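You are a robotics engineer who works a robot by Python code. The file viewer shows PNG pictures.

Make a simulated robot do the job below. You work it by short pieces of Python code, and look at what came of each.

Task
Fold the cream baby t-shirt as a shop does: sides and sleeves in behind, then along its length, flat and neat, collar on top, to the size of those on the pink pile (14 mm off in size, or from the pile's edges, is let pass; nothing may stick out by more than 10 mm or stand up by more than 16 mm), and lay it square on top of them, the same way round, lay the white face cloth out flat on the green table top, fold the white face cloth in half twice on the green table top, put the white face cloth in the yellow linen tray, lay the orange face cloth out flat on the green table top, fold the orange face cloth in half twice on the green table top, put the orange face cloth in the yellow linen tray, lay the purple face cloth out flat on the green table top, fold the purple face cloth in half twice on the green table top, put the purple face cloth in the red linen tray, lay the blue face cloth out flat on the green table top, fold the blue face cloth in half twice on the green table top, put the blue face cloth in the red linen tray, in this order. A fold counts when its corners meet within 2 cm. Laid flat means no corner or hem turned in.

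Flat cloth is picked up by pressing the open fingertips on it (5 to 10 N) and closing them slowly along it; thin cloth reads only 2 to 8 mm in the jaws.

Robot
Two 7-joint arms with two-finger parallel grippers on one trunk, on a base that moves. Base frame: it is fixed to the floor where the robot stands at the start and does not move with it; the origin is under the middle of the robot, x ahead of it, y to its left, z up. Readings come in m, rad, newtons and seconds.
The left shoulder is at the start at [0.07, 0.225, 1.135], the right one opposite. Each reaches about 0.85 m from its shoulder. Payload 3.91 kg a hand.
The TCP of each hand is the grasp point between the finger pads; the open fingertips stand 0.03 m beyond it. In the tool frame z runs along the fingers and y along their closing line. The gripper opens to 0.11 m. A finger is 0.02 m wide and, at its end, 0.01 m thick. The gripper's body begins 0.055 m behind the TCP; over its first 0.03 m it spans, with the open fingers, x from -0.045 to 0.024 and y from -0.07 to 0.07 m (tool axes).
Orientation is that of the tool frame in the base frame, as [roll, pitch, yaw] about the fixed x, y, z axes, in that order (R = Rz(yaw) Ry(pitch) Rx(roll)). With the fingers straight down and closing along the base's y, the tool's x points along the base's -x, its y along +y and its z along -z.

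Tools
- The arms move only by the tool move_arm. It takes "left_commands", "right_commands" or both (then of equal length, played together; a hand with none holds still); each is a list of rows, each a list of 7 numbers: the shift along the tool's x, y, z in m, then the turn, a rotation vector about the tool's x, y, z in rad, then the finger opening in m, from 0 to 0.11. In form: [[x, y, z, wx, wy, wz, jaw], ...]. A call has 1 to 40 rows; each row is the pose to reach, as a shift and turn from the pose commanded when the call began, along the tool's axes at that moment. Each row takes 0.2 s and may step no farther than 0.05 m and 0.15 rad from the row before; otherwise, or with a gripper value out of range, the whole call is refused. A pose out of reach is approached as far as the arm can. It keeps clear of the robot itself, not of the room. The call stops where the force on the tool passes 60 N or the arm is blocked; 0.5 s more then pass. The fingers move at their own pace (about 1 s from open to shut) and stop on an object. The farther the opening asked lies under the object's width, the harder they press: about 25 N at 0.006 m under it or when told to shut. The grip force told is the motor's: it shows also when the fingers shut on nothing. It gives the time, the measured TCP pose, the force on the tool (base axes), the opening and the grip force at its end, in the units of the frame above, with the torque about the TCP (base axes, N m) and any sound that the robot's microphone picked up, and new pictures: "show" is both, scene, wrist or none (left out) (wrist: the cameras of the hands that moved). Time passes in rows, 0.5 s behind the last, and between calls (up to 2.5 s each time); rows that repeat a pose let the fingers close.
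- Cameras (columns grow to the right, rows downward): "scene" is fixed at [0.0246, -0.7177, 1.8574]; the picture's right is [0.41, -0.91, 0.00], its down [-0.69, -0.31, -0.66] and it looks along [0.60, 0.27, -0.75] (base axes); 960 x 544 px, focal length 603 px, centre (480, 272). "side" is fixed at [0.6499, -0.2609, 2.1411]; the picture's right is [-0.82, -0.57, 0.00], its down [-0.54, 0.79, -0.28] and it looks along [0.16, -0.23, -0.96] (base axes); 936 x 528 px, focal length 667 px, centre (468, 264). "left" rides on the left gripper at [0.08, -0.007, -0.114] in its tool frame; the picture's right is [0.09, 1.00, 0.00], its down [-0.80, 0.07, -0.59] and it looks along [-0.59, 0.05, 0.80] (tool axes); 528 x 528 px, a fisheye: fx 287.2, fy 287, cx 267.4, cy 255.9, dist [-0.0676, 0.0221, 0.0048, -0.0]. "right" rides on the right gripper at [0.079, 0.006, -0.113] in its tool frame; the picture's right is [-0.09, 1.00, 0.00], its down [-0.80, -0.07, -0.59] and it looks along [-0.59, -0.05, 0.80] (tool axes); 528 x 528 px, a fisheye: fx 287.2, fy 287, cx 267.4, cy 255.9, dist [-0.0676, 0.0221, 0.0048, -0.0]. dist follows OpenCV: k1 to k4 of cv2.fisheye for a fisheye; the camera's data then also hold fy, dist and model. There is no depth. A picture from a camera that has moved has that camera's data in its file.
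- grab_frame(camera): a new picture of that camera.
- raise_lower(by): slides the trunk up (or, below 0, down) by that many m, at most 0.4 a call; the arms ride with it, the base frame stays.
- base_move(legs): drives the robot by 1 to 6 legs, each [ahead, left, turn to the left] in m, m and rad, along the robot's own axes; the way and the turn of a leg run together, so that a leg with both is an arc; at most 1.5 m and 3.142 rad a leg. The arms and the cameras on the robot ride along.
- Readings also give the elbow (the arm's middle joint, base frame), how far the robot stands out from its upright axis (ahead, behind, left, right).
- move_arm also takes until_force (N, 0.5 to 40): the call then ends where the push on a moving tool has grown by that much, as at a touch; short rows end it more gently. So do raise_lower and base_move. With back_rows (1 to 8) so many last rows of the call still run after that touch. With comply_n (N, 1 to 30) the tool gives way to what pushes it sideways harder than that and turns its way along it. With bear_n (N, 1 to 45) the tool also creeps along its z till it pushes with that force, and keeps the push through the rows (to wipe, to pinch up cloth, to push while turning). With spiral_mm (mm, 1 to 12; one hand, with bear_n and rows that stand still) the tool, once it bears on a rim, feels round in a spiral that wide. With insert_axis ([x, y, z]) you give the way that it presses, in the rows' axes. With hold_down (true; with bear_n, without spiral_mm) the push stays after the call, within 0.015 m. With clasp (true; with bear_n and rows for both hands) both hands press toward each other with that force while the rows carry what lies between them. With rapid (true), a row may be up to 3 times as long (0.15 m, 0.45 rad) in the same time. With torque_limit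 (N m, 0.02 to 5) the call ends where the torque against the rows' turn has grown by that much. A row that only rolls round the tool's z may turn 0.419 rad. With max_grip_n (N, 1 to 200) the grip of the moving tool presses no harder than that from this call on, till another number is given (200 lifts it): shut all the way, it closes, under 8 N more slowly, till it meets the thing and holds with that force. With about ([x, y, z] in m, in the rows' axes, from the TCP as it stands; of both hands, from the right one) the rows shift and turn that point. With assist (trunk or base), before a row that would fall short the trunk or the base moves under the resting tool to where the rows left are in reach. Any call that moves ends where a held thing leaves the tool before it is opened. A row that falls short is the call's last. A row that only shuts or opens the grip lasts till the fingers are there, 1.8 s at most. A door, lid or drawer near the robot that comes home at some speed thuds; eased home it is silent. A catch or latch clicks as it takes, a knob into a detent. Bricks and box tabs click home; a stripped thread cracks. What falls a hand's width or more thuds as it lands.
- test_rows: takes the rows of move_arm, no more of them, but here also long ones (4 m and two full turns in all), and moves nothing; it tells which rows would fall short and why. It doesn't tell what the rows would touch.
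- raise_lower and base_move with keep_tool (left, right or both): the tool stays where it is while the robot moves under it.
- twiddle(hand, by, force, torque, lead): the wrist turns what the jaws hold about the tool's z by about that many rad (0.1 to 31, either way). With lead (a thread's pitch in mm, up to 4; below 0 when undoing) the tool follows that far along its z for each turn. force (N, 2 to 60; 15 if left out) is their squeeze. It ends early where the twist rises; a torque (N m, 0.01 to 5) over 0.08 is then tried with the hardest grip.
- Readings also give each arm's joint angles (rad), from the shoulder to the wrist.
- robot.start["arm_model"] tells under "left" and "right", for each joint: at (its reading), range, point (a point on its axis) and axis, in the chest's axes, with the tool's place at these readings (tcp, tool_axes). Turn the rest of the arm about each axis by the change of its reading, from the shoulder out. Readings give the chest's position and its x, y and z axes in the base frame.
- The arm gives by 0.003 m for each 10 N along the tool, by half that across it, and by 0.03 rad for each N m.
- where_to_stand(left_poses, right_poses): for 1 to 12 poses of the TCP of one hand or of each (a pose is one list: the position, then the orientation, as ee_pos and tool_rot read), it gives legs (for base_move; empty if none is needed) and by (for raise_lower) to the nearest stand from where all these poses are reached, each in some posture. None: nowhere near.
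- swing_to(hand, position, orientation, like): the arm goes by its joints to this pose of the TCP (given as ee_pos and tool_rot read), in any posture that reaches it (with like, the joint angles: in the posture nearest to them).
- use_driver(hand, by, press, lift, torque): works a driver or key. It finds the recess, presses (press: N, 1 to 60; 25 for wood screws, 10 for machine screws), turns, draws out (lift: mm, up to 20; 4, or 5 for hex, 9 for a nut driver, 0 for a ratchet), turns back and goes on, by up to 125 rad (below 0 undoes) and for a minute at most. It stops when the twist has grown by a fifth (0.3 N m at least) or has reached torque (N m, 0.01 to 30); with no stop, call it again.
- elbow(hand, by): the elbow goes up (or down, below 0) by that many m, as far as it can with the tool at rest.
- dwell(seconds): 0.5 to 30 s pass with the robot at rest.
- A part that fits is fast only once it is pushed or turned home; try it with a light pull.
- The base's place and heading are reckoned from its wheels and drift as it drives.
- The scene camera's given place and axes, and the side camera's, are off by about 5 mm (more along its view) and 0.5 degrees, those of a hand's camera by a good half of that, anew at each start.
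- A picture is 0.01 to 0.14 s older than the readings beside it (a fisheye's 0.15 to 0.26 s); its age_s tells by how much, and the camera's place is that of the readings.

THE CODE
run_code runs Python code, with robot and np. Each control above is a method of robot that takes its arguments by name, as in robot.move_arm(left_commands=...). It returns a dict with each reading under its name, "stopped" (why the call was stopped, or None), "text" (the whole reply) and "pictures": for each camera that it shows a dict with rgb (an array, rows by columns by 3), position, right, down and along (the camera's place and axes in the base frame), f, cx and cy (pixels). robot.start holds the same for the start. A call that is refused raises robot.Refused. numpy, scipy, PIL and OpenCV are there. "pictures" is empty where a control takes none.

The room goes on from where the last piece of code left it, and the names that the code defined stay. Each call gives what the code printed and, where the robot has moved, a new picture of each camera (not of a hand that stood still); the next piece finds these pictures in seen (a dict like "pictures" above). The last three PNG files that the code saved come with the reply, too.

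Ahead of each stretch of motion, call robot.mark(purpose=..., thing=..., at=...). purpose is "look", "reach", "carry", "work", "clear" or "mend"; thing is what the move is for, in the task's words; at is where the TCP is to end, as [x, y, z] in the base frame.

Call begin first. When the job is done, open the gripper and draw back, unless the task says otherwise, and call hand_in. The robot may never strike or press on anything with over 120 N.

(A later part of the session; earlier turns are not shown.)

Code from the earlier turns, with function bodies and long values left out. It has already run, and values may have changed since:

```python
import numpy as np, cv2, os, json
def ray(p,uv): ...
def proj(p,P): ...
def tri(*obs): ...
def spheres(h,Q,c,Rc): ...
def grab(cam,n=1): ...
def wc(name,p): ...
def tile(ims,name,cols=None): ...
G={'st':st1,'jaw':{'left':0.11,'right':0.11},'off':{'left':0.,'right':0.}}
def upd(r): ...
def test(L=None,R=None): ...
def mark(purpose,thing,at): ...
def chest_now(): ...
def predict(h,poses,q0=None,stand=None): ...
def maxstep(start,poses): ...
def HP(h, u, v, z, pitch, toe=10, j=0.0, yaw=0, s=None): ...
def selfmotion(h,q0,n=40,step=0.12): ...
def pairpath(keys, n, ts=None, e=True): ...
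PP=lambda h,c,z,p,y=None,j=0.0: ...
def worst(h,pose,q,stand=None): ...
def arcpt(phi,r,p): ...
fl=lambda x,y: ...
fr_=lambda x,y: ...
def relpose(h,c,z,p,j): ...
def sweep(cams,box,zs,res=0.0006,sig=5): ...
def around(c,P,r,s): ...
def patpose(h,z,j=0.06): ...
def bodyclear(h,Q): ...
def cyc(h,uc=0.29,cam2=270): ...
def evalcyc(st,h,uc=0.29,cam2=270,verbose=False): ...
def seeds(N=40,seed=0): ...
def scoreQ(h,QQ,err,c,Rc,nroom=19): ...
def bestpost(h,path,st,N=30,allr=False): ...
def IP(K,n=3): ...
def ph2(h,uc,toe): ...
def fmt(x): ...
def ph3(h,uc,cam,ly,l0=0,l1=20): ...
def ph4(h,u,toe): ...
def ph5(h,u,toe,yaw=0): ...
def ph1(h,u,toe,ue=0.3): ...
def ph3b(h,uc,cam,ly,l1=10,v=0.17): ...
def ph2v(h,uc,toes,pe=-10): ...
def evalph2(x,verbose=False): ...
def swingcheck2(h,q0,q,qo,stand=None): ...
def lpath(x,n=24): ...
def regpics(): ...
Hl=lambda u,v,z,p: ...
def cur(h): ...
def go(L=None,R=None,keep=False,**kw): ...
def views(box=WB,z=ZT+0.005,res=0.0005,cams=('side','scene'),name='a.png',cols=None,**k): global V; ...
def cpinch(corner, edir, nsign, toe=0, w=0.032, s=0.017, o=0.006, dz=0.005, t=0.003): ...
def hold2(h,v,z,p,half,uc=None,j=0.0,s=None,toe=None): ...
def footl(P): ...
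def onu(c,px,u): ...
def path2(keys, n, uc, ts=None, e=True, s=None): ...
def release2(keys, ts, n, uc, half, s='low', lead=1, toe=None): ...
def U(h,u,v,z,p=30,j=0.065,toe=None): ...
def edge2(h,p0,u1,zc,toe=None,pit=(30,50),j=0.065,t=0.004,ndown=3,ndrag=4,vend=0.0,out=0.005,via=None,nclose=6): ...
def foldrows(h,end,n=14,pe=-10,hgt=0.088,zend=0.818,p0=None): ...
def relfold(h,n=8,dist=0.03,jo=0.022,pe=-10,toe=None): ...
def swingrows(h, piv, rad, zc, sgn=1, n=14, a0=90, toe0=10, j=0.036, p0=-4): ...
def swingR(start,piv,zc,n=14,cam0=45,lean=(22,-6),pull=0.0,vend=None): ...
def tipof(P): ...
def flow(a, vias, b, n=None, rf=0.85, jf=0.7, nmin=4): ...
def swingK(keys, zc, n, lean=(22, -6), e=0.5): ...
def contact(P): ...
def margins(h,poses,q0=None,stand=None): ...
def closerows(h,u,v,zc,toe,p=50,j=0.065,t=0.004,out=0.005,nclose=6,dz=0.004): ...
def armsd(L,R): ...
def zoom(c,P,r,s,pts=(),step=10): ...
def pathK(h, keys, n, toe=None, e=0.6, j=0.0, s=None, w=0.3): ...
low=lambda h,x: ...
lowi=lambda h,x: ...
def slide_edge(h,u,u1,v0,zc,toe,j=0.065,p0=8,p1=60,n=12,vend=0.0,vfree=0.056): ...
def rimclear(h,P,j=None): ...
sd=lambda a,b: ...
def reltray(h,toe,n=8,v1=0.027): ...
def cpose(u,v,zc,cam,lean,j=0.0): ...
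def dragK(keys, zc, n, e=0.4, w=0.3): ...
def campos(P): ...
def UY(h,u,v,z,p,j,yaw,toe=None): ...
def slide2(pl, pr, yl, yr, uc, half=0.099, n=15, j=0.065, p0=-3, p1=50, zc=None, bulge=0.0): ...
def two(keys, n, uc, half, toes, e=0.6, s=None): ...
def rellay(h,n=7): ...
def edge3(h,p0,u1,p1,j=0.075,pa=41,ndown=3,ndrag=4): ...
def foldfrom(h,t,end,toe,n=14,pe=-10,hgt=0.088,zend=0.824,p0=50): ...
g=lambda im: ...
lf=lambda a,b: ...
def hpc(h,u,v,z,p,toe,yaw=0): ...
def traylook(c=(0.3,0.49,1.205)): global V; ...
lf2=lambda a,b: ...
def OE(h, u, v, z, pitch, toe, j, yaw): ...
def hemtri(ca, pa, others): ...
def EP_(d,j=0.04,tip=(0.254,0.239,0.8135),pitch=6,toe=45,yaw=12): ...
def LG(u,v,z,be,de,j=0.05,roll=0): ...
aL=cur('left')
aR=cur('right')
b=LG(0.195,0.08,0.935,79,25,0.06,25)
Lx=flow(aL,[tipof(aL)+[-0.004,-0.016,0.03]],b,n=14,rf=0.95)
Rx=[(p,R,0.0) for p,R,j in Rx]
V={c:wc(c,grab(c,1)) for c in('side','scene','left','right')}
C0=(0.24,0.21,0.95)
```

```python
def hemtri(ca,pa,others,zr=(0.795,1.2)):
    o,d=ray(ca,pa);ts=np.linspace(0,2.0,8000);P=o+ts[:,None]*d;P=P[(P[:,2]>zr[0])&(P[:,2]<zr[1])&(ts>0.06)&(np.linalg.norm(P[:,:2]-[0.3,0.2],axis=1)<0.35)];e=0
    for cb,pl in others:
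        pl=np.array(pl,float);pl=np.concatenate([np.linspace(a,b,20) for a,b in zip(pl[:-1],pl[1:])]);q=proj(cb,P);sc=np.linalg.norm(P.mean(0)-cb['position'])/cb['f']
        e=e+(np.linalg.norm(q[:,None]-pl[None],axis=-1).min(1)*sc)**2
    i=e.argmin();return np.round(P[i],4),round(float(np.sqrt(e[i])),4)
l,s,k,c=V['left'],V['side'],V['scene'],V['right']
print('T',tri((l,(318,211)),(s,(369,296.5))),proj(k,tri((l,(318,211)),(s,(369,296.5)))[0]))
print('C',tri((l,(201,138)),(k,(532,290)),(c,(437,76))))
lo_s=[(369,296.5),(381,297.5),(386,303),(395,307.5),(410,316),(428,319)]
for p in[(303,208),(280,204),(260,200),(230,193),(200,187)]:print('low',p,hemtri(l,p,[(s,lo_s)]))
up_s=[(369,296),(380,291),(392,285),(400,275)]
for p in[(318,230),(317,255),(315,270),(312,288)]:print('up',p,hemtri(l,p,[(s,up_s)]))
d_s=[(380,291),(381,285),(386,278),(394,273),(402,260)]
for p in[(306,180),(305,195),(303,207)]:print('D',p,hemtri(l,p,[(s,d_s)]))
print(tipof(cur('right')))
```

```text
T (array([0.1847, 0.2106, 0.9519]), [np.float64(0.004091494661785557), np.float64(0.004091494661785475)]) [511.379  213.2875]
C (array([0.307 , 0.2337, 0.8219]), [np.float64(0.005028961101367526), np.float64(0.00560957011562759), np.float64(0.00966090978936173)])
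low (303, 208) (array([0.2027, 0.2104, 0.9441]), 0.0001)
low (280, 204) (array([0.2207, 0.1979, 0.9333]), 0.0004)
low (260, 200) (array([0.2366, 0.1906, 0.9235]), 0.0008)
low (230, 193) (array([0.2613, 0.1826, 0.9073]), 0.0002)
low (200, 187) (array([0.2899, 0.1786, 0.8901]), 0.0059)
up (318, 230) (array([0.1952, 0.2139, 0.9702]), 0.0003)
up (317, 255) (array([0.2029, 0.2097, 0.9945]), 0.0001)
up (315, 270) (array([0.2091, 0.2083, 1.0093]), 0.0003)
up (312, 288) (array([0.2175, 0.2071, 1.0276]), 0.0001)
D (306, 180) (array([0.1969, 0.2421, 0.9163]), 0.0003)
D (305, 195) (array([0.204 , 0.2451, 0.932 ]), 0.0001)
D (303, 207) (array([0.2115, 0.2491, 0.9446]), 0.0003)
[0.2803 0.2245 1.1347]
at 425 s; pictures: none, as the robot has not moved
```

```python
aL=cur('left');aR=cur('right')
for be in(25,35,45,55,65):
  for u,v in((0.26,0.12),(0.30,0.12),(0.30,0.18),(0.34,0.16)):
    b=LG(u,v,0.97,be,27,0.05,8);Lx=flow(aL,[],b)
    print(be,u,v,len(Lx),margins('left',Lx))
for e in[(0.36,0.22,1.145,45,16,0,50),(0.36,0.22,1.145,45,16,0,70),(0.36,0.22,1.145,55,5,0,70),(0.36,0.22,1.145,60,0,0,80),(0.40,0.22,1.145,55,5,0,70),(0.36,0.26,1.145,55,5,0,70)]:
    Rx=flow(aR,[],HP('right',*e))
    print(e,len(Rx),margins('right',Rx))
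```

```text
25 0.26 0.12 9 mar 0.16@7 j4 body 0.040@0 err 0.000 wall -0.009 handle -0.006 q [-0.08  0.46 -0.04  1.71 -1.3  -0.04  0.02]
25 0.3 0.12 9 mar 0.19@7 j4 body 0.039@0 err 0.000 wall 0.023 handle -0.001 q [-0.11  0.38 -0.07  1.75 -1.27 -0.14  0.03]
25 0.3 0.18 9 mar 0.18@7 j4 body 0.039@0 err 0.000 wall 0.022 handle -0.000 q [ 0.1   0.33 -0.13  1.55 -1.28 -0.16  0.01]
25 0.34 0.16 9 mar 0.21@7 j4 body 0.039@0 err 0.000 handle 0.008 q [ 0.01  0.26 -0.14  1.65 -1.25 -0.25  0.01]
35 0.26 0.12 7 mar 0.26@5 j4 body 0.040@0 err 0.000 wall 0.009 handle -0.001 q [-0.24  0.36  0.07  1.83 -1.2  -0.15  0.04]
35 0.3 0.12 7 mar 0.30@5 j4 body 0.039@0 err 0.000 wall 0.045 handle 0.007 q [-0.26  0.28  0.01  1.87 -1.16 -0.24  0.02]
35 0.3 0.18 7 mar 0.29@5 j4 body 0.039@0 err 0.000 wall 0.044 handle 0.009 q [-0.06  0.24 -0.04  1.69 -1.17 -0.28  0.02]
35 0.34 0.16 7 mar 0.34@5 j4 body 0.039@0 err 0.000 handle 0.022 q [-0.15  0.18 -0.08  1.78 -1.11 -0.35 -0.01]
45 0.26 0.12 6 mar 0.40@5 j4 body 0.039@0 err 0.000 wall 0.037 handle 0.005 q [-0.38  0.25  0.11  1.94 -1.06 -0.24  0.02]
45 0.3 0.12 6 mar 0.40@0 j0 body 0.039@0 err 0.000 handle 0.022 q [-0.4   0.18  0.04  1.97 -1.   -0.32 -0.03]
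45 0.3 0.18 6 mar 0.41@0 j1 body 0.039@0 err 0.000 handle 0.022 q [-0.2   0.15 -0.01  1.81 -1.01 -0.37 -0.02]
45 0.34 0.16 6 mar 0.41@0 j1 body 0.038@0 err 0.000 handle 0.041 q [-0.29  0.08 -0.06  1.88 -0.94 -0.44 -0.09]
55 0.26 0.12 4 mar 0.42@0 j1 body 0.039@0 err 0.000 handle 0.023 q [-0.5   0.13  0.12  2.03 -0.9  -0.32 -0.05]
55 0.3 0.12 4 mar 0.40@0 j1 body 0.038@0 err 0.000 handle 0.047 q [-0.53  0.05  0.03  2.04 -0.82 -0.39 -0.15]
55 0.3 0.18 5 mar 0.39@0 j1 body 0.038@0 err 0.000 handle 0.045 q [-0.33  0.03 -0.    1.9  -0.82 -0.46 -0.12]
55 0.34 0.16 5 mar 0.36@4 j1 body 0.025@4 err 0.000  q [-0.43 -0.04 -0.08  1.95 -0.72 -0.49 -0.23]
65 0.26 0.12 4 mar 0.38@0 j1 body 0.034@0 err 0.000  q [-0.61 -0.02  0.08  2.09 -0.71 -0.38 -0.18]
65 0.3 0.12 4 mar 0.31@3 j1 body 0.009@3 err 0.000  q [-0.66 -0.1  -0.02  2.09 -0.61 -0.42 -0.31]
65 0.3 0.18 5 mar 0.29@4 j1 body 0.006@4 err 0.000  q [-0.45 -0.11 -0.04  1.96 -0.59 -0.5  -0.28]
65 0.34 0.16 5 mar 0.23@4 j1 body -0.016@4 err 0.000  q [-0.56 -0.17 -0.14  2.   -0.48 -0.49 -0.41]
(0.36, 0.22, 1.145, 45, 16, 0, 50) 7 mar 0.00@2 j1 body -0.050@2 err 0.004  q [ 0.15 -0.4  -0.16  2.12  0.87 -1.91 -2.99]
(0.36, 0.22, 1.145, 45, 16, 0, 70) 11 mar 0.00@3 j1 body -0.050@3 err 0.060  q [ 0.25 -0.4  -0.05  1.99  0.6  -2.01 -3.  ]
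(0.36, 0.22, 1.145, 55, 5, 0, 70) 10 mar 0.00@4 j4 body -0.050@3 err 0.025  q [ 0.34  0.4  -0.12  2.02 -1.47 -0.41 -0.54]
(0.36, 0.22, 1.145, 60, 0, 0, 80) 11 mar 0.00@4 j4 body -0.039@3 err 0.003  q [ 0.3   0.36 -0.05  1.97 -1.47 -0.32 -0.74]
(0.4, 0.22, 1.145, 55, 5, 0, 70) 10 mar 0.00@3 j1 body -0.050@3 err 0.030  q [ 0.29  0.51 -0.04  2.06 -1.47 -0.29 -0.55]
(0.36, 0.26, 1.145, 55, 5, 0, 70) 10 mar 0.00@3 j1 body -0.050@3 err 0.034  q [ 0.44  0.38 -0.13  1.86 -1.47 -0.4  -0.62]
at 425 s; pictures: none, as the robot has not moved
```

```python
F=selfmotion('right',np.array(G['st']['right_joint angles']));c_,Rc_=chest_now();Pq,rq=spheres('right',F,c_,Rc_)
print(len(F))
idx=np.linspace(0,len(F)-1,9).astype(int)
for i in idx:print(i,np.round(F[i],2),np.round(Pq[i,5],2))
for e in[(0.40,0.225,1.15,45,16,0,55),(0.40,0.225,1.15,58,10,0,55),(0.40,0.225,1.15,70,10,0,55)]:
    Rx=flow(aR,[],HP('right',*e));print(e,len(Rx),test(R=Rx)[:200])
    for i in idx:print('   ',i,margins('right',Rx,F[i]))
```

```text
33
0 [ 0.46  0.06 -1.06  1.98  1.43 -1.44 -1.97] [ 0.6  -0.01  1.12]
4 [ 0.44  0.14 -1.04  2.03  1.1  -1.46 -1.64] [ 0.63 -0.01  1.12]
8 [ 0.41  0.19 -0.99  2.07  0.74 -1.46 -1.33] [ 0.65 -0.01  1.11]
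12 [ 0.37  0.22 -0.91  2.09  0.38 -1.46 -1.03] [ 0.66 -0.02  1.11]
16 [ 0.36  0.23 -0.82  2.1   0.01 -1.46 -0.74] [ 0.66 -0.02  1.11]
20 [ 0.36  0.21 -0.74  2.09 -0.36 -1.46 -0.45] [ 0.66 -0.02  1.11]
24 [ 0.39  0.18 -0.67  2.07 -0.72 -1.46 -0.15] [ 0.65 -0.02  1.11]
28 [ 0.44  0.14 -0.62  2.03 -1.08 -1.46  0.16] [ 0.63 -0.    1.12]
32 [ 0.51  0.11 -0.62  1.98 -1.41 -1.44  0.49] [0.62 0.01 1.13]
(0.4, 0.225, 1.15, 45, 16, 0, 55) 8 every row is in reach
    0 mar 0.00@6 j1 body -0.050@1 err 0.019  q [ 0.19 -0.4  -0.01  2.13  0.71 -2.01 -3.  ]
    4 mar 0.00@5 j1 body -0.050@2 err 0.019  q [ 0.19 -0.4  -0.01  2.13  0.71 -2.01 -3.  ]
    8 mar 0.00@5 j1 body -0.050@2 err 0.019  q [ 0.19 -0.4  -0.01  2.13  0.71 -2.01 -3.  ]
    12 mar 0.00@5 j1 body -0.050@2 err 0.019  q [ 0.19 -0.4  -0.01  2.13  0.71 -2.01 -3.  ]
    16 mar 0.00@2 j1 body -0.050@2 err 0.019  q [ 0.19 -0.4  -0.01  2.13  0.71 -2.01 -3.  ]
    20 mar 0.00@2 j1 body -0.050@2 err 0.019  q [ 0.19 -0.4  -0.01  2.13  0.71 -2.01 -3.  ]
    24 mar 0.00@2 j1 body -0.050@2 err 0.069  q [ 0.51  0.66 -0.27  2.03 -1.47 -0.25 -0.17]
    28 mar 0.00@2 j1 body -0.050@2 err 0.069  q [ 0.51  0.66 -0.27  2.03 -1.47 -0.25 -0.17]
    32 mar 0.07@0 j4 body 0.043@0 err 0.000  q [ 0.54  0.72 -0.33  2.04 -1.4  -0.21 -0.15]
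(0.4, 0.225, 1.15, 58, 10, 0, 55) 8 every row is in reach
    0 mar 0.00@3 j1 body -0.050@2 err 0.028  q [ 0.16  0.34  0.09  2.14 -1.47 -0.47 -0.51]
    4 mar 0.00@3 j1 body -0.050@2 err 0.028  q [ 0.16  0.34  0.09  2.14 -1.47 -0.47 -0.51]
    8 mar 0.00@3 j4 body -0.050@2 err 0.028  q [ 0.16  0.34  0.09  2.14 -1.47 -0.47 -0.51]
    12 mar 0.00@3 j4 body -0.050@2 err 0.028  q [ 0.16  0.34  0.09  2.14 -1.47 -0.47 -0.51]
    16 mar 0.00@3 j4 body -0.050@3 err 0.028  q [ 0.16  0.34  0.09  2.14 -1.47 -0.47 -0.51]
    20 mar 0.00@3 j4 body -0.047@3 err 0.004  q [ 0.16  0.34  0.09  2.14 -1.47 -0.47 -0.51]
    24 mar 0.06@7 j4 body 0.038@3 err 0.000  q [ 0.16  0.4   0.05  2.15 -1.41 -0.44 -0.49]
    28 mar 0.30@4 j3 body 0.043@0 err 0.000  q [ 0.22  0.83 -0.24  2.2  -1.   -0.26 -0.36]
    32 mar 0.18@0 j4 body 0.050@0 err 0.000 fan 0.032 q [ 0.53  1.16 -0.7   2.22 -0.65 -0.15 -0.22]
(0.4, 0.225, 1.15, 70, 10, 0, 55) 9 every row is in reach
    0 mar 0.00@5 j4 body -0.050@2 err 0.001  q [ 0.01  0.04  0.3   2.13 -1.47 -0.44 -0.88]
    4 mar 0.00@5 j4 body -0.050@2 err 0.000  q [ 0.01  0.04  0.3   2.13 -1.47 -0.44 -0.88]
    8 mar 0.00@5 j4 body -0.050@3 err 0.000  q [ 0.01  0.04  0.3   2.13 -1.47 -0.44 -0.88]
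    12 mar 0.00@5 j4 body -0.050@3 err 0.000  q [ 0.01  0.04  0.3   2.13 -1.47 -0.44 -0.88]
    16 mar 0.00@8 j4 body -0.024@4 err 0.000  q [ 0.01  0.04  0.3   2.13 -1.47 -0.44 -0.88]
    20 mar 0.29@4 j3 body 0.044@0 err 0.000  q [-0.06  0.42  0.09  2.17 -1.11 -0.26 -0.77]
    24 mar 0.26@4 j3 body 0.045@0 err 0.000  q [ 0.04  1.   -0.31  2.21 -0.53 -0.09 -0.54]
    28 mar 0.25@4 j3 body 0.047@0 err 0.000 fan 0.024 q [ 0.38  1.25 -0.79  2.22 -0.24 -0.05 -0.41]
    32 mar 0.25@4 j3 body 0.052@0 err 0.000 fan 0.017 q [ 0.67  1.31 -1.12  2.23 -0.14 -0.04 -0.37]
at 425 s; pictures: scene, side
```

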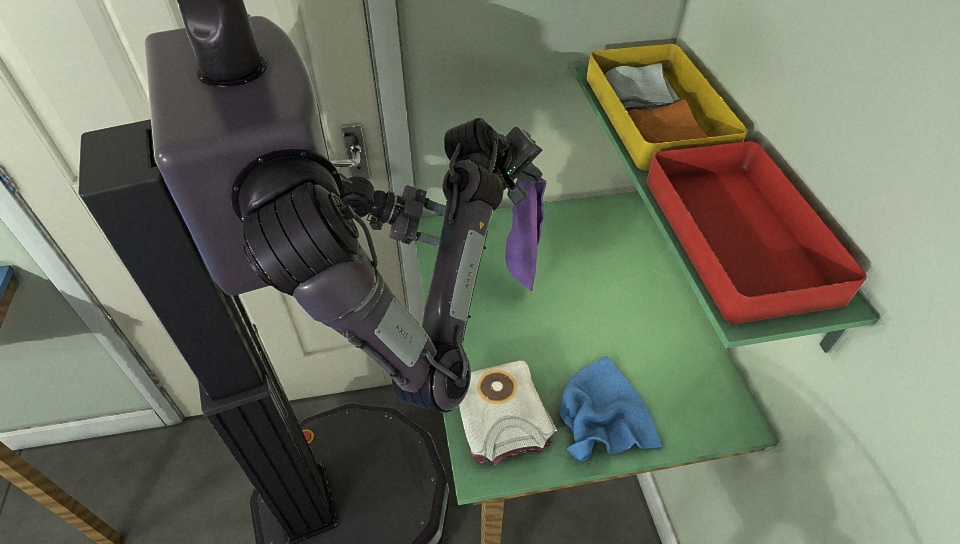

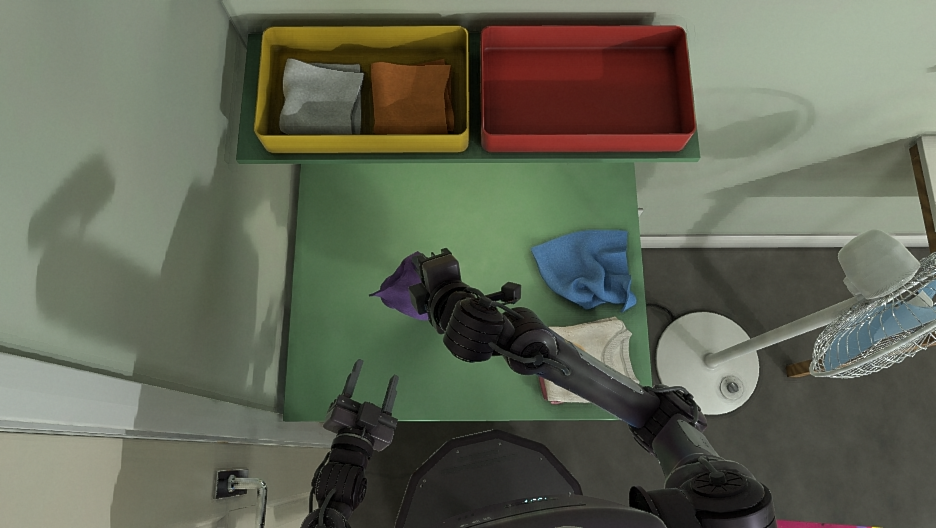

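```python
t0=tipof(aR)
for K in([(*t0,45,16,10),(0.33,0.225,1.14,60,16,18),(0.39,0.225,1.15,68,10,58)],
         [(*t0,45,16,10),(0.33,0.225,1.14,60,20,18),(0.39,0.225,1.15,66,16,55)],
         [(*t0,45,16,10),(0.32,0.225,1.14,64,20,15),(0.39,0.225,1.15,72,16,55)],
         [(*t0,45,16,10),(0.32,0.225,1.14,58,24,15),(0.39,0.225,1.15,62,20,50)]):
    Rx=pathK('right',K,14,e=0.8)
    print(K[-1],margins('right',Rx),round(maxstep(aR,Rx),2),np.round(predict('right',Rx)[1][-1,5],2))
```

```text
(0.39, 0.225, 1.15, 68, 10, 58) mar 0.19@7 j3 body 0.045@0 err 0.000 fan 0.026 q [ 0.48  1.21 -0.83  2.19 -0.34 -0.03 -0.39] 0.6 [ 0.89 -0.02  1.28]
(0.39, 0.225, 1.15, 66, 16, 55) mar 0.22@6 j3 body 0.045@0 err 0.000 fan 0.045 q [ 0.29  1.06 -0.51  2.15 -0.6   0.01 -0.42] 0.61 [ 0.87 -0.03  1.24]
(0.39, 0.225, 1.15, 72, 16, 55) mar 0.22@7 j3 body 0.046@0 err 0.000 fan 0.020 q [ 0.84  1.28 -1.3   2.15 -0.11  0.11 -0.36] 0.7 [ 0.89 -0.01  1.32]
(0.39, 0.225, 1.15, 62, 20, 50) mar 0.24@6 j3 body 0.045@0 err 0.000  q [ 0.21  0.86 -0.28  2.13 -0.89 -0.1  -0.41] 0.59 [ 0.84 -0.04  1.19]
at 425 s; pictures: none, as the robot has not moved
```

```python
K=[(*t0,45,16,10),(0.32,0.225,1.138,58,24,15),(0.39,0.225,1.143,62,20,52)]
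Rx=pathK('right',K,14,e=0.9)
b=LG(0.262,0.083,0.995,50,27,0.05,8);Lx=[aL]*3+flow(aL,[],b,n=11)
print(margins('left',Lx),margins('right',Rx),armsd(Lx,Rx),sep='\n')
mark('reach','purple face cloth',Lx[-1][0])
r=go(L=Lx,R=Rx)
```

```text
mar 0.36@1 j1 body 0.030@1 err 0.000 handle 0.026 q [-0.58  0.21  0.17  2.15 -1.   -0.26  0.04]
mar 0.24@6 j3 body 0.044@0 err 0.000  q [ 0.23  0.88 -0.31  2.1  -0.88 -0.05 -0.44]
[0.208 0.211 0.214 0.217 0.221 0.227 0.235 0.237 0.235 0.233 0.23  0.227 0.225 0.223]
  > left joints allow a turn about the tool's z of: [3.316, -2.967]
  > right joints allow a turn about the tool's z of: [3.491, -2.618]
  > stops so far: 1
L tcp [0.245  0.0629 1.0082] cam 213 lean [-34.9 -43.1] jaw 0.0502 gf 0.0 F [ 0.8  0.2 -5.1] q [-0.59  0.21  0.18  2.15 -1.   -0.25  0.04] elb [ 0.16 -0.4   1.13]
R tcp [0.416  0.2176 1.1561] cam 70 lean [ 60.  -14.4] jaw 0.0029 gf 25.2 F [-1.2 -1.   0. ] q [ 0.25  0.94 -0.37  2.13 -0.8  -0.04 -0.41] elb [ 0.85 -0.03  1.21]
at 429 s; pictures: scene, right, left, side
```

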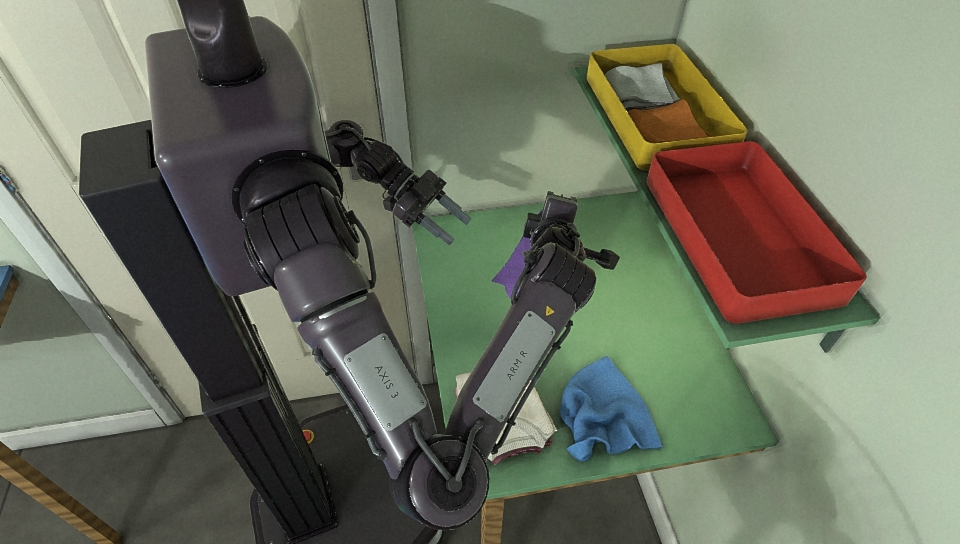

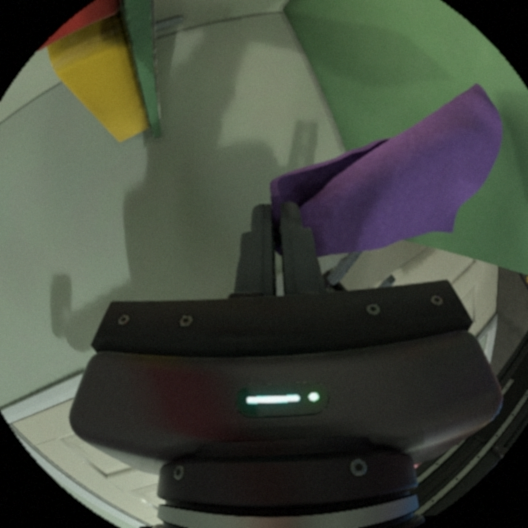

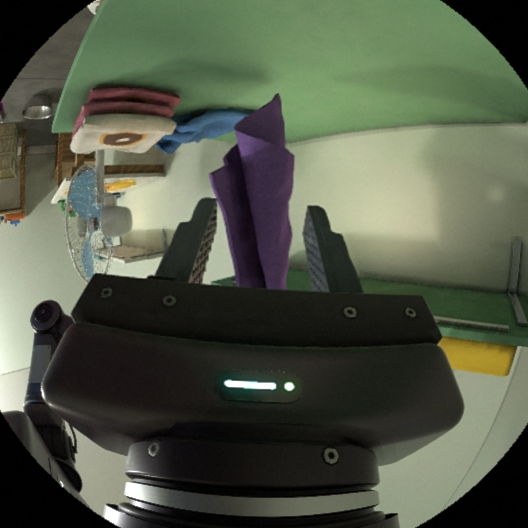

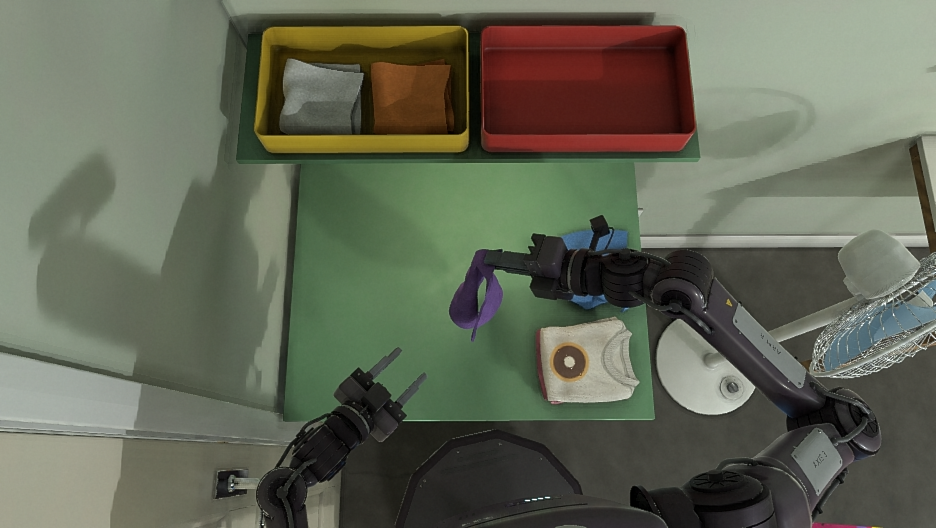

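```python
upd(robot.dwell(seconds=2.0))
ims=[]
for i in range(2):
    V={c:wc(c,grab(c,1)) for c in('side','scene','left','right')}
    C0=(0.375,0.17,0.96)
    ims+=[g(zoom(V['side'],C0,45,7,step=10)),g(zoom(V['scene'],(0.375,0.15,0.96),35,9,step=10)),g(zoom(V['left'],C0,90,3.5,step=20))]
tile(ims,'a.png',3)
tile([g(zoom(V['right'],C0,100,5,step=20))],'b.png')
```

```text
at 431 s; pictures: scene, side, a.png, b.png
```

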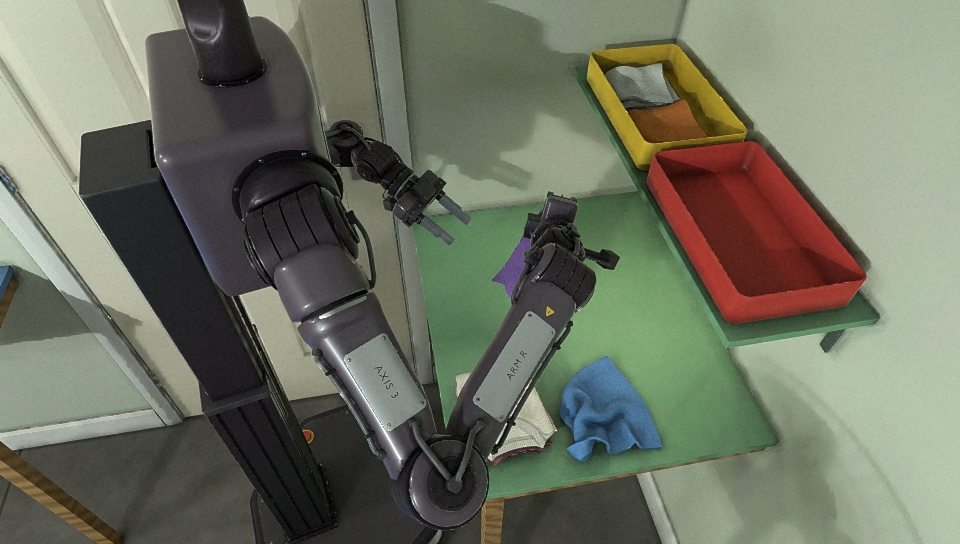

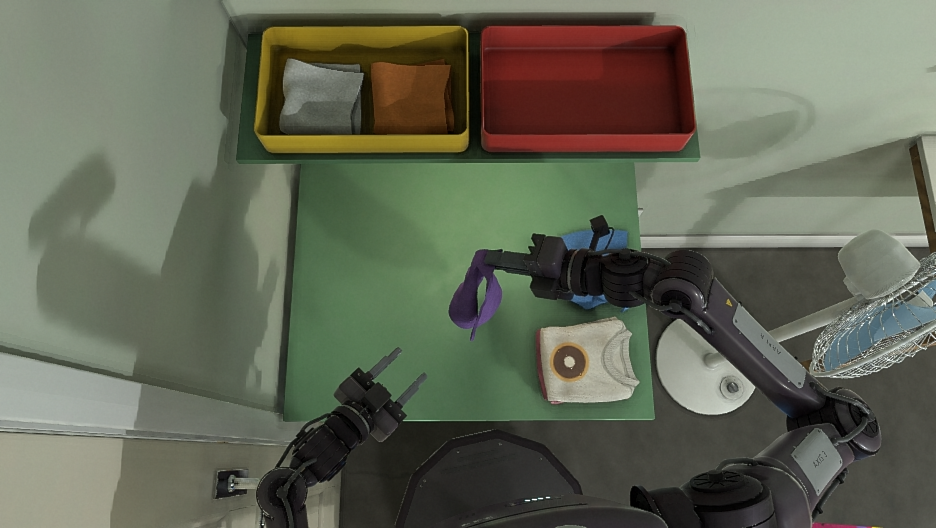

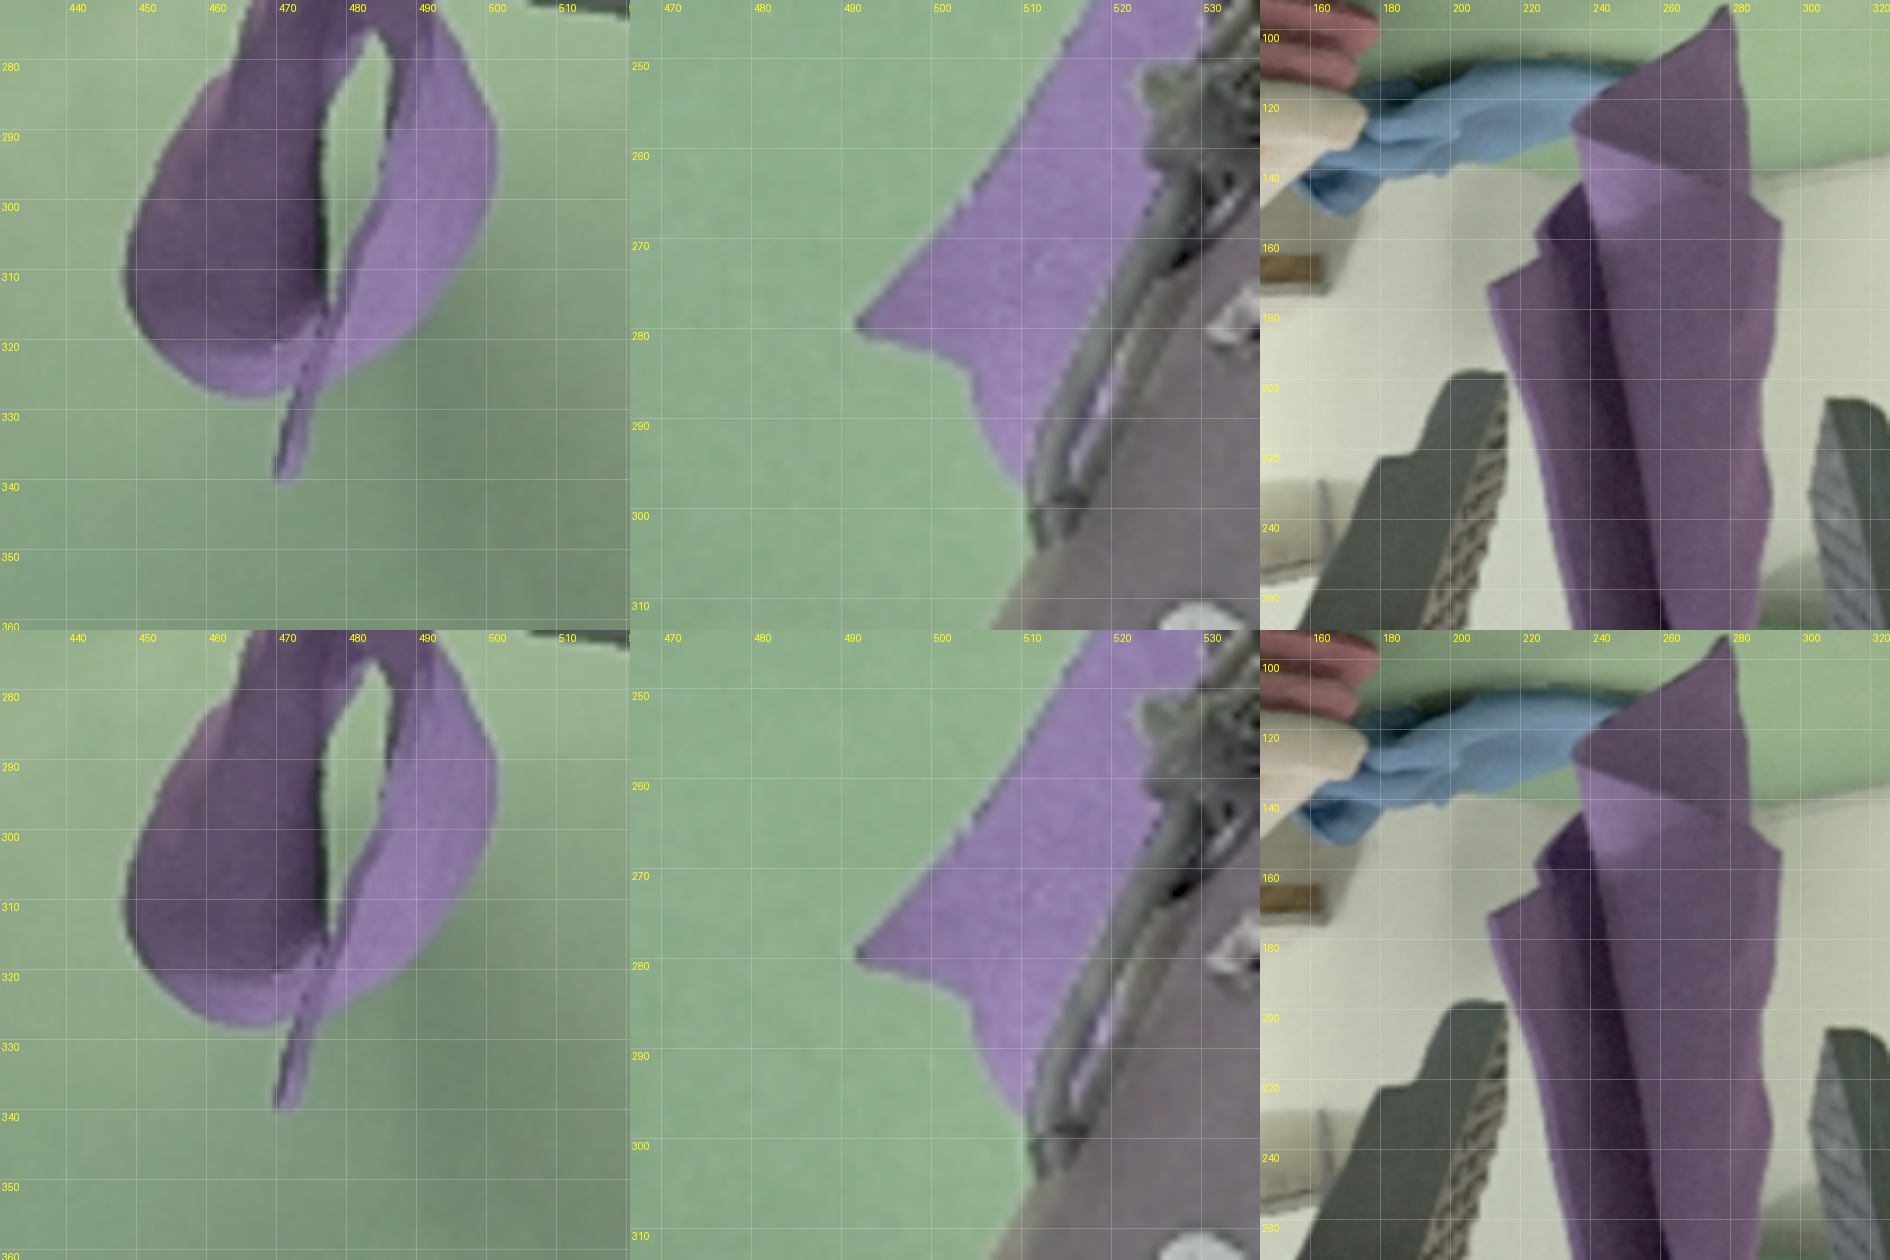

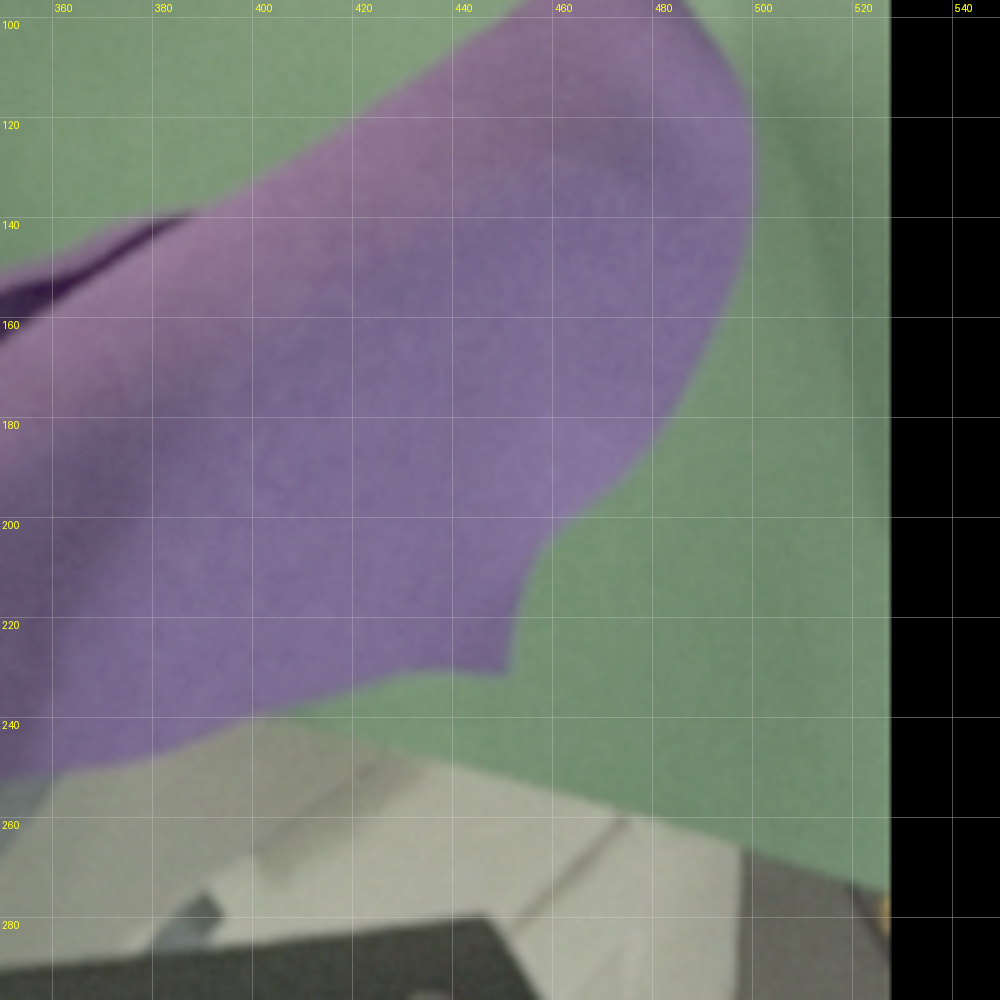

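```python
l,s,k,c=V['left'],V['side'],V['scene'],V['right']
T_,e=tri((l,(210.5,173.5)),(s,(471,340.5)),(k,(491.5,279.5)),(c,(451.5,231.5)));print('T',np.round(T_,4),np.round(e,4))
lo_k=[(491.5,279.5),(497,281.5),(504,284),(506,291),(510,297)];lo_c=[(451.5,231.5),(453,215),(459,203),(472,193),(486,175),(498,150)]
for p in[(217,169.5),(225,165),(224,158),(231,149),(238,143)]:print('low',p,hemtri(l,p,[(c,lo_c)]))
up_k=[(491.5,279.5),(504,266),(512,254),(519,243),(528,230)];up_c=[(451.5,231.5),(435,230.5),(420,234),(400,240),(370,250)]
for p in[(214,188),(219,204),(226,225),(235,265)]:print('up',p,hemtri(l,p,[(k,up_k),(c,up_c)]))
print('D',tri((l,(244,156)),(s,(477,316))))
for p in[(247,175),(251,210),(256,240)]:print('Dup',p,hemtri(l,p,[(s,[(477,316),(476.5,300),(477,287),(482,278)])]))
for p in[(255,151),(275,144),(294,155)]:print('Dlow',p,hemtri(l,p,[(s,[(477,320),(470,327),(462,328),(453,322),(448,311),(452,297)])]))
```

```text
T [0.3656 0.1291 0.9538] [0.0013 0.0007 0.0007 0.0006]
low (217, 169.5) (array([0.3637, 0.1346, 0.9491]), 0.0002)
low (225, 165) (array([0.365 , 0.1459, 0.9438]), 0.0001)
low (224, 158) (array([0.3589, 0.1398, 0.9382]), 0.0001)
low (231, 149) (array([0.4081, 0.193 , 0.913 ]), 0.0002)
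low (238, 143) (array([0.4118, 0.2085, 0.9024]), 0.0049)
up (214, 188) (array([0.3693, 0.1343, 0.9667]), 0.0009)
up (219, 204) (array([0.3724, 0.1421, 0.9824]), 0.0008)
up (226, 225) (array([0.3755, 0.1522, 1.0041]), 0.0003)
up (235, 265) (array([0.3824, 0.167 , 1.0489]), 0.0008)
D (array([0.3761, 0.1808, 0.9291]), [np.float64(0.0018538575223301925), np.float64(0.0018538575223301561)])
Dup (247, 175) (array([0.3768, 0.1874, 0.9506]), 0.0001)
Dup (251, 210) (array([0.3755, 0.1896, 0.9902]), 0.0003)
Dup (256, 240) (array([0.3751, 0.1946, 1.0244]), 0.0001)
Dlow (255, 151) (array([0.3399, 0.1633, 0.9324]), 0.0005)
Dlow (275, 144) (array([0.3282, 0.18  , 0.925 ]), 0.0001)
Dlow (294, 155) (array([0.3311, 0.215 , 0.9317]), 0.0003)
at 431 s; pictures: none, as the robot has not moved
```

```python
aL=cur('left');aR=cur('right')
upv=np.array([0.177,0.41,0.895]);H=T_+0.02*upv;inn=np.array([0.19,0.86,-0.47]);inn/=np.linalg.norm(inn)
for be in(45,50,55,60):
    G0=LG(0,0,0,be,27,0.034,0);R=G0[1]
    # roll so that the hem lies in the pad plane
    ro=np.degrees(np.arctan2(-(upv@R[:,1]),-(upv@R[:,0])));R=LG(0,0,0,be,27,0.034,ro)[1]
    mid=H+inn*0.0115;tip=mid+R[:,2]*0.0125
    Gp=(tip-R[:,2]*0.03,R,0.034);pre=(Gp[0]-R[:,2]*0.045,R,0.034)
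    Lx=flow(aL,[],pre)+[Gp]
    print(be,'roll %.0f'%ro,np.round(tip,4),len(Lx),margins('left',Lx),'hem in tool',np.round(R.T@(H-tip),3),np.round(R.T@upv,2),armsd(Lx,[aR]*len(Lx)).min())
```

```text
45 roll -9 [0.3792 0.1551 0.9606] 5 mar 0.39@0 j3 body 0.036@4 err 0.000 handle 0.041 q [-0.34  0.   -0.13  1.87 -0.84 -0.48  0.1 ] hem in tool [-0.    -0.006 -0.023] [-1.    0.   -0.04] 0.155
50 roll -7 [0.3785 0.1557 0.9606] 5 mar 0.35@4 j1 body 0.022@4 err 0.000 handle 0.044 q [-0.41 -0.05 -0.14  1.9  -0.73 -0.5  -0.01] hem in tool [-0.    -0.005 -0.023] [-1.    0.   -0.03] 0.155
55 roll -5 [0.3777 0.1563 0.9606] 5 mar 0.29@4 j1 body 0.002@4 err 0.000 handle 0.046 q [-0.47 -0.11 -0.16  1.93 -0.62 -0.5  -0.13] hem in tool [-0.    -0.004 -0.023] [-1.   -0.   -0.02] 0.156
60 roll -3 [0.3769 0.1568 0.9606] 5 mar 0.24@4 j1 body -0.015@4 err 0.000 handle 0.049 q [-0.53 -0.16 -0.19  1.94 -0.49 -0.49 -0.25] hem in tool [-0.    -0.003 -0.024] [-1.   -0.   -0.01] 0.156
at 431 s; pictures: none, as the robot has not moved
```

```python
R=LG(0,0,0,50,27,0.034,-6)[1];tip=H+inn*0.0115+R[:,2]*0.0125
Gp=(tip-R[:,2]*0.03,R,0.034);ad=R[:,2]+inn;ad/=np.linalg.norm(ad);pre=(Gp[0]-ad*0.04,R,0.034)
Lx=flow(aL,[(0.315,0.098,0.99)],pre,n=7)
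print(margins('left',Lx+[Gp]),maxstep(aL,Lx))
mark('reach','purple face cloth',Gp[0])
r=go(L=Lx,keep=True)
V={c:wc(c,grab(c,1)) for c in('side','scene','left','right')}
pt=[tip+R@np.array([x,y,0]) for x in(-.01,.01) for y in(-.017,.017)]
tile([g(zoom(V['side'],tip,40,11,pts=pt,step=10)),g(zoom(V['left'],tip,100,4.4,pts=pt,step=20))],'a.png')
```

```text
mar 0.35@7 j1 body 0.021@7 err 0.000 handle 0.042 q [-0.41 -0.05 -0.14  1.9  -0.73 -0.5  -0.03] 0.47113317309967495
  > left joints allow a turn about the tool's z of: [3.665, -0.524]
  > stops so far: 1
L tcp [0.3459 0.1036 0.9927] cam 243 lean [-35. -43.] jaw 0.0338 gf 0.1 F [-0.1 -0.7 -4.9] q [-0.52 -0.02 -0.09  2.04 -0.81 -0.48  0.02] elb [ 0.23 -0.37  1.11]
R tcp [0.4167 0.218  1.1555] cam 70 lean [ 60.  -14.4] jaw 0.0029 gf 24.8 F [-1.3 -0.1 -0.9] q [ 0.25  0.94 -0.38  2.13 -0.8  -0.04 -0.41] elb [ 0.85 -0.04  1.21]
at 433 s; pictures: scene, left, side, a.png
```

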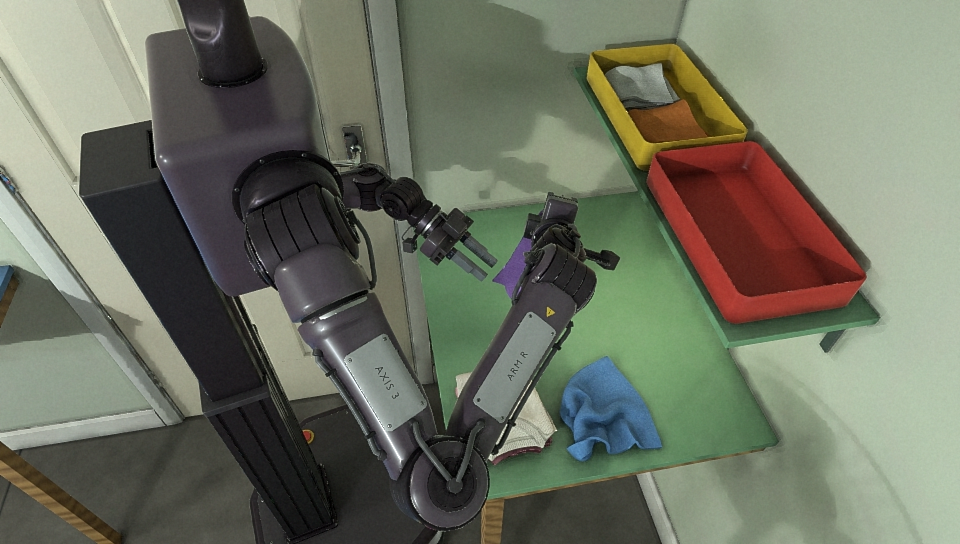

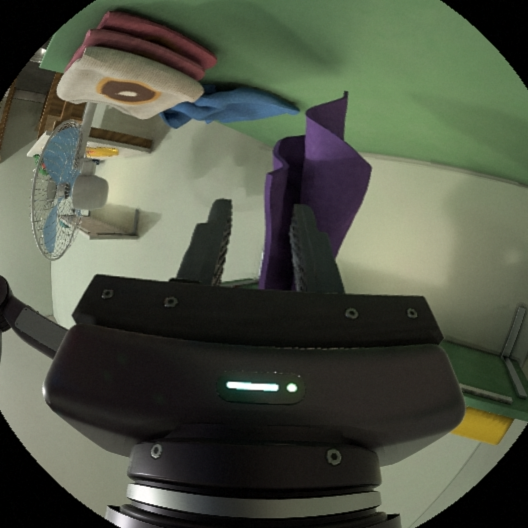

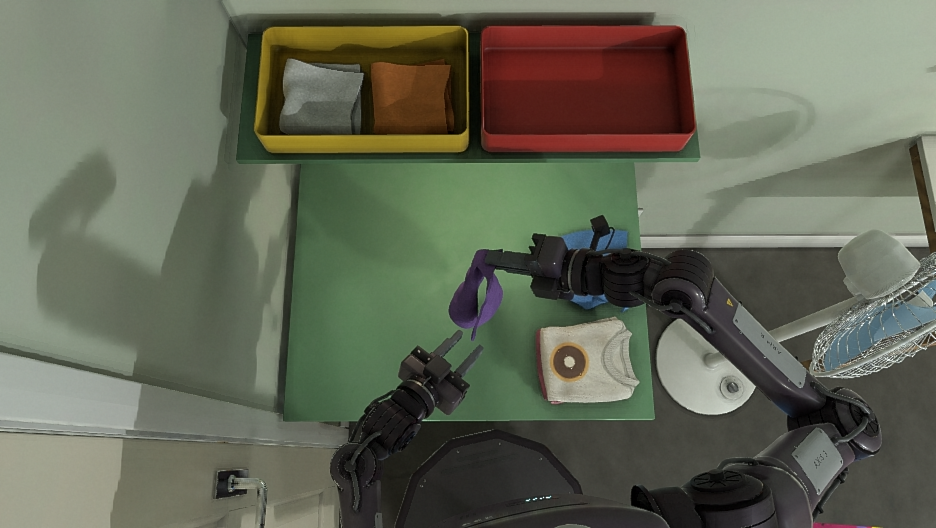

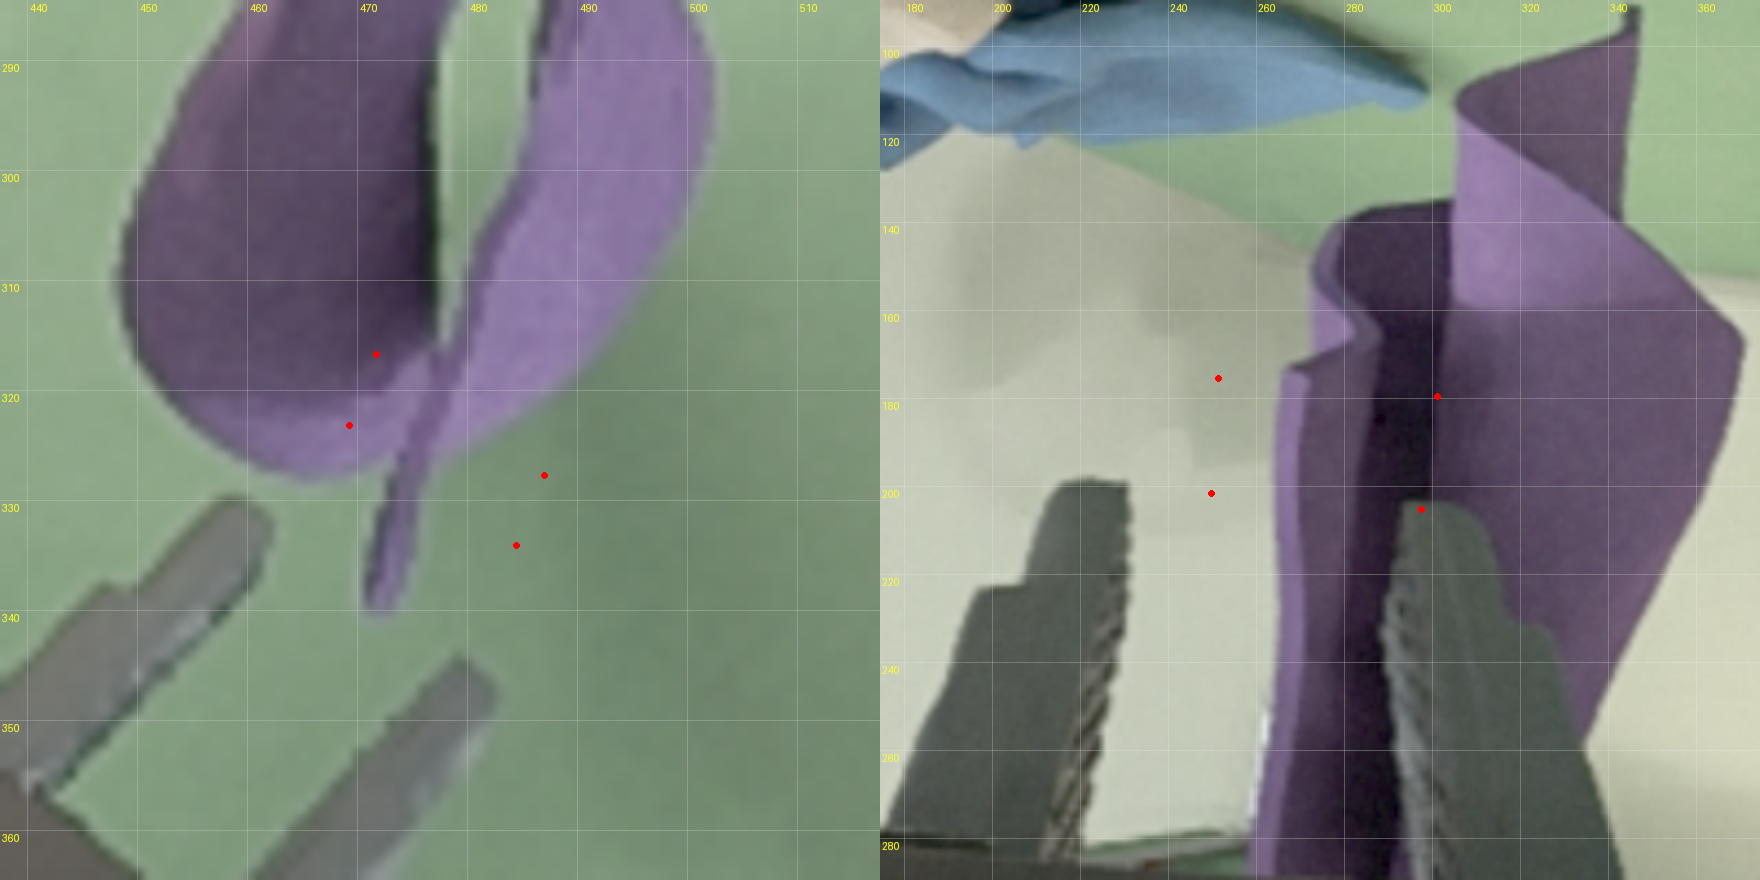

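```python
Gp2=(Gp[0]-ad*0.001,R,0.028)
Lx=[(Gp2[0]-ad*d,R,j) for d,j in((0.032,0.03),(0.018,0.028),(0.006,0.028),(0,0.026))]+[(Gp2[0],R,0.0)]
r=go(L=Lx)
V={c:wc(c,grab(c,1)) for c in('side','scene','left','right')}
tile([g(zoom(V['side'],tip,40,11,step=10)),g(zoom(V['left'],tip,100,4.4,step=20))],'a.png')
```

```text
> left joints allow a turn about the tool's z of: [3.665, -0.349]
  > stops so far: 1
L tcp [0.3613 0.1349 0.9748] cam 243 lean [-34.9 -42.9] jaw 0.0030 gf 24.9 F [-0.3 -0.9 -4. ] q [-0.42 -0.05 -0.14  1.91 -0.74 -0.5  -0.03] elb [ 0.23 -0.34  1.1 ]
R tcp [0.4167 0.218  1.1555] cam 70 lean [ 60.  -14.4] jaw 0.0029 gf 25.1 F [-0.8 -1.  -0.8] q [ 0.25  0.94 -0.38  2.13 -0.8  -0.04 -0.41] elb [ 0.85 -0.04  1.21]
at 435 s; pictures: scene, left, side, a.png
```

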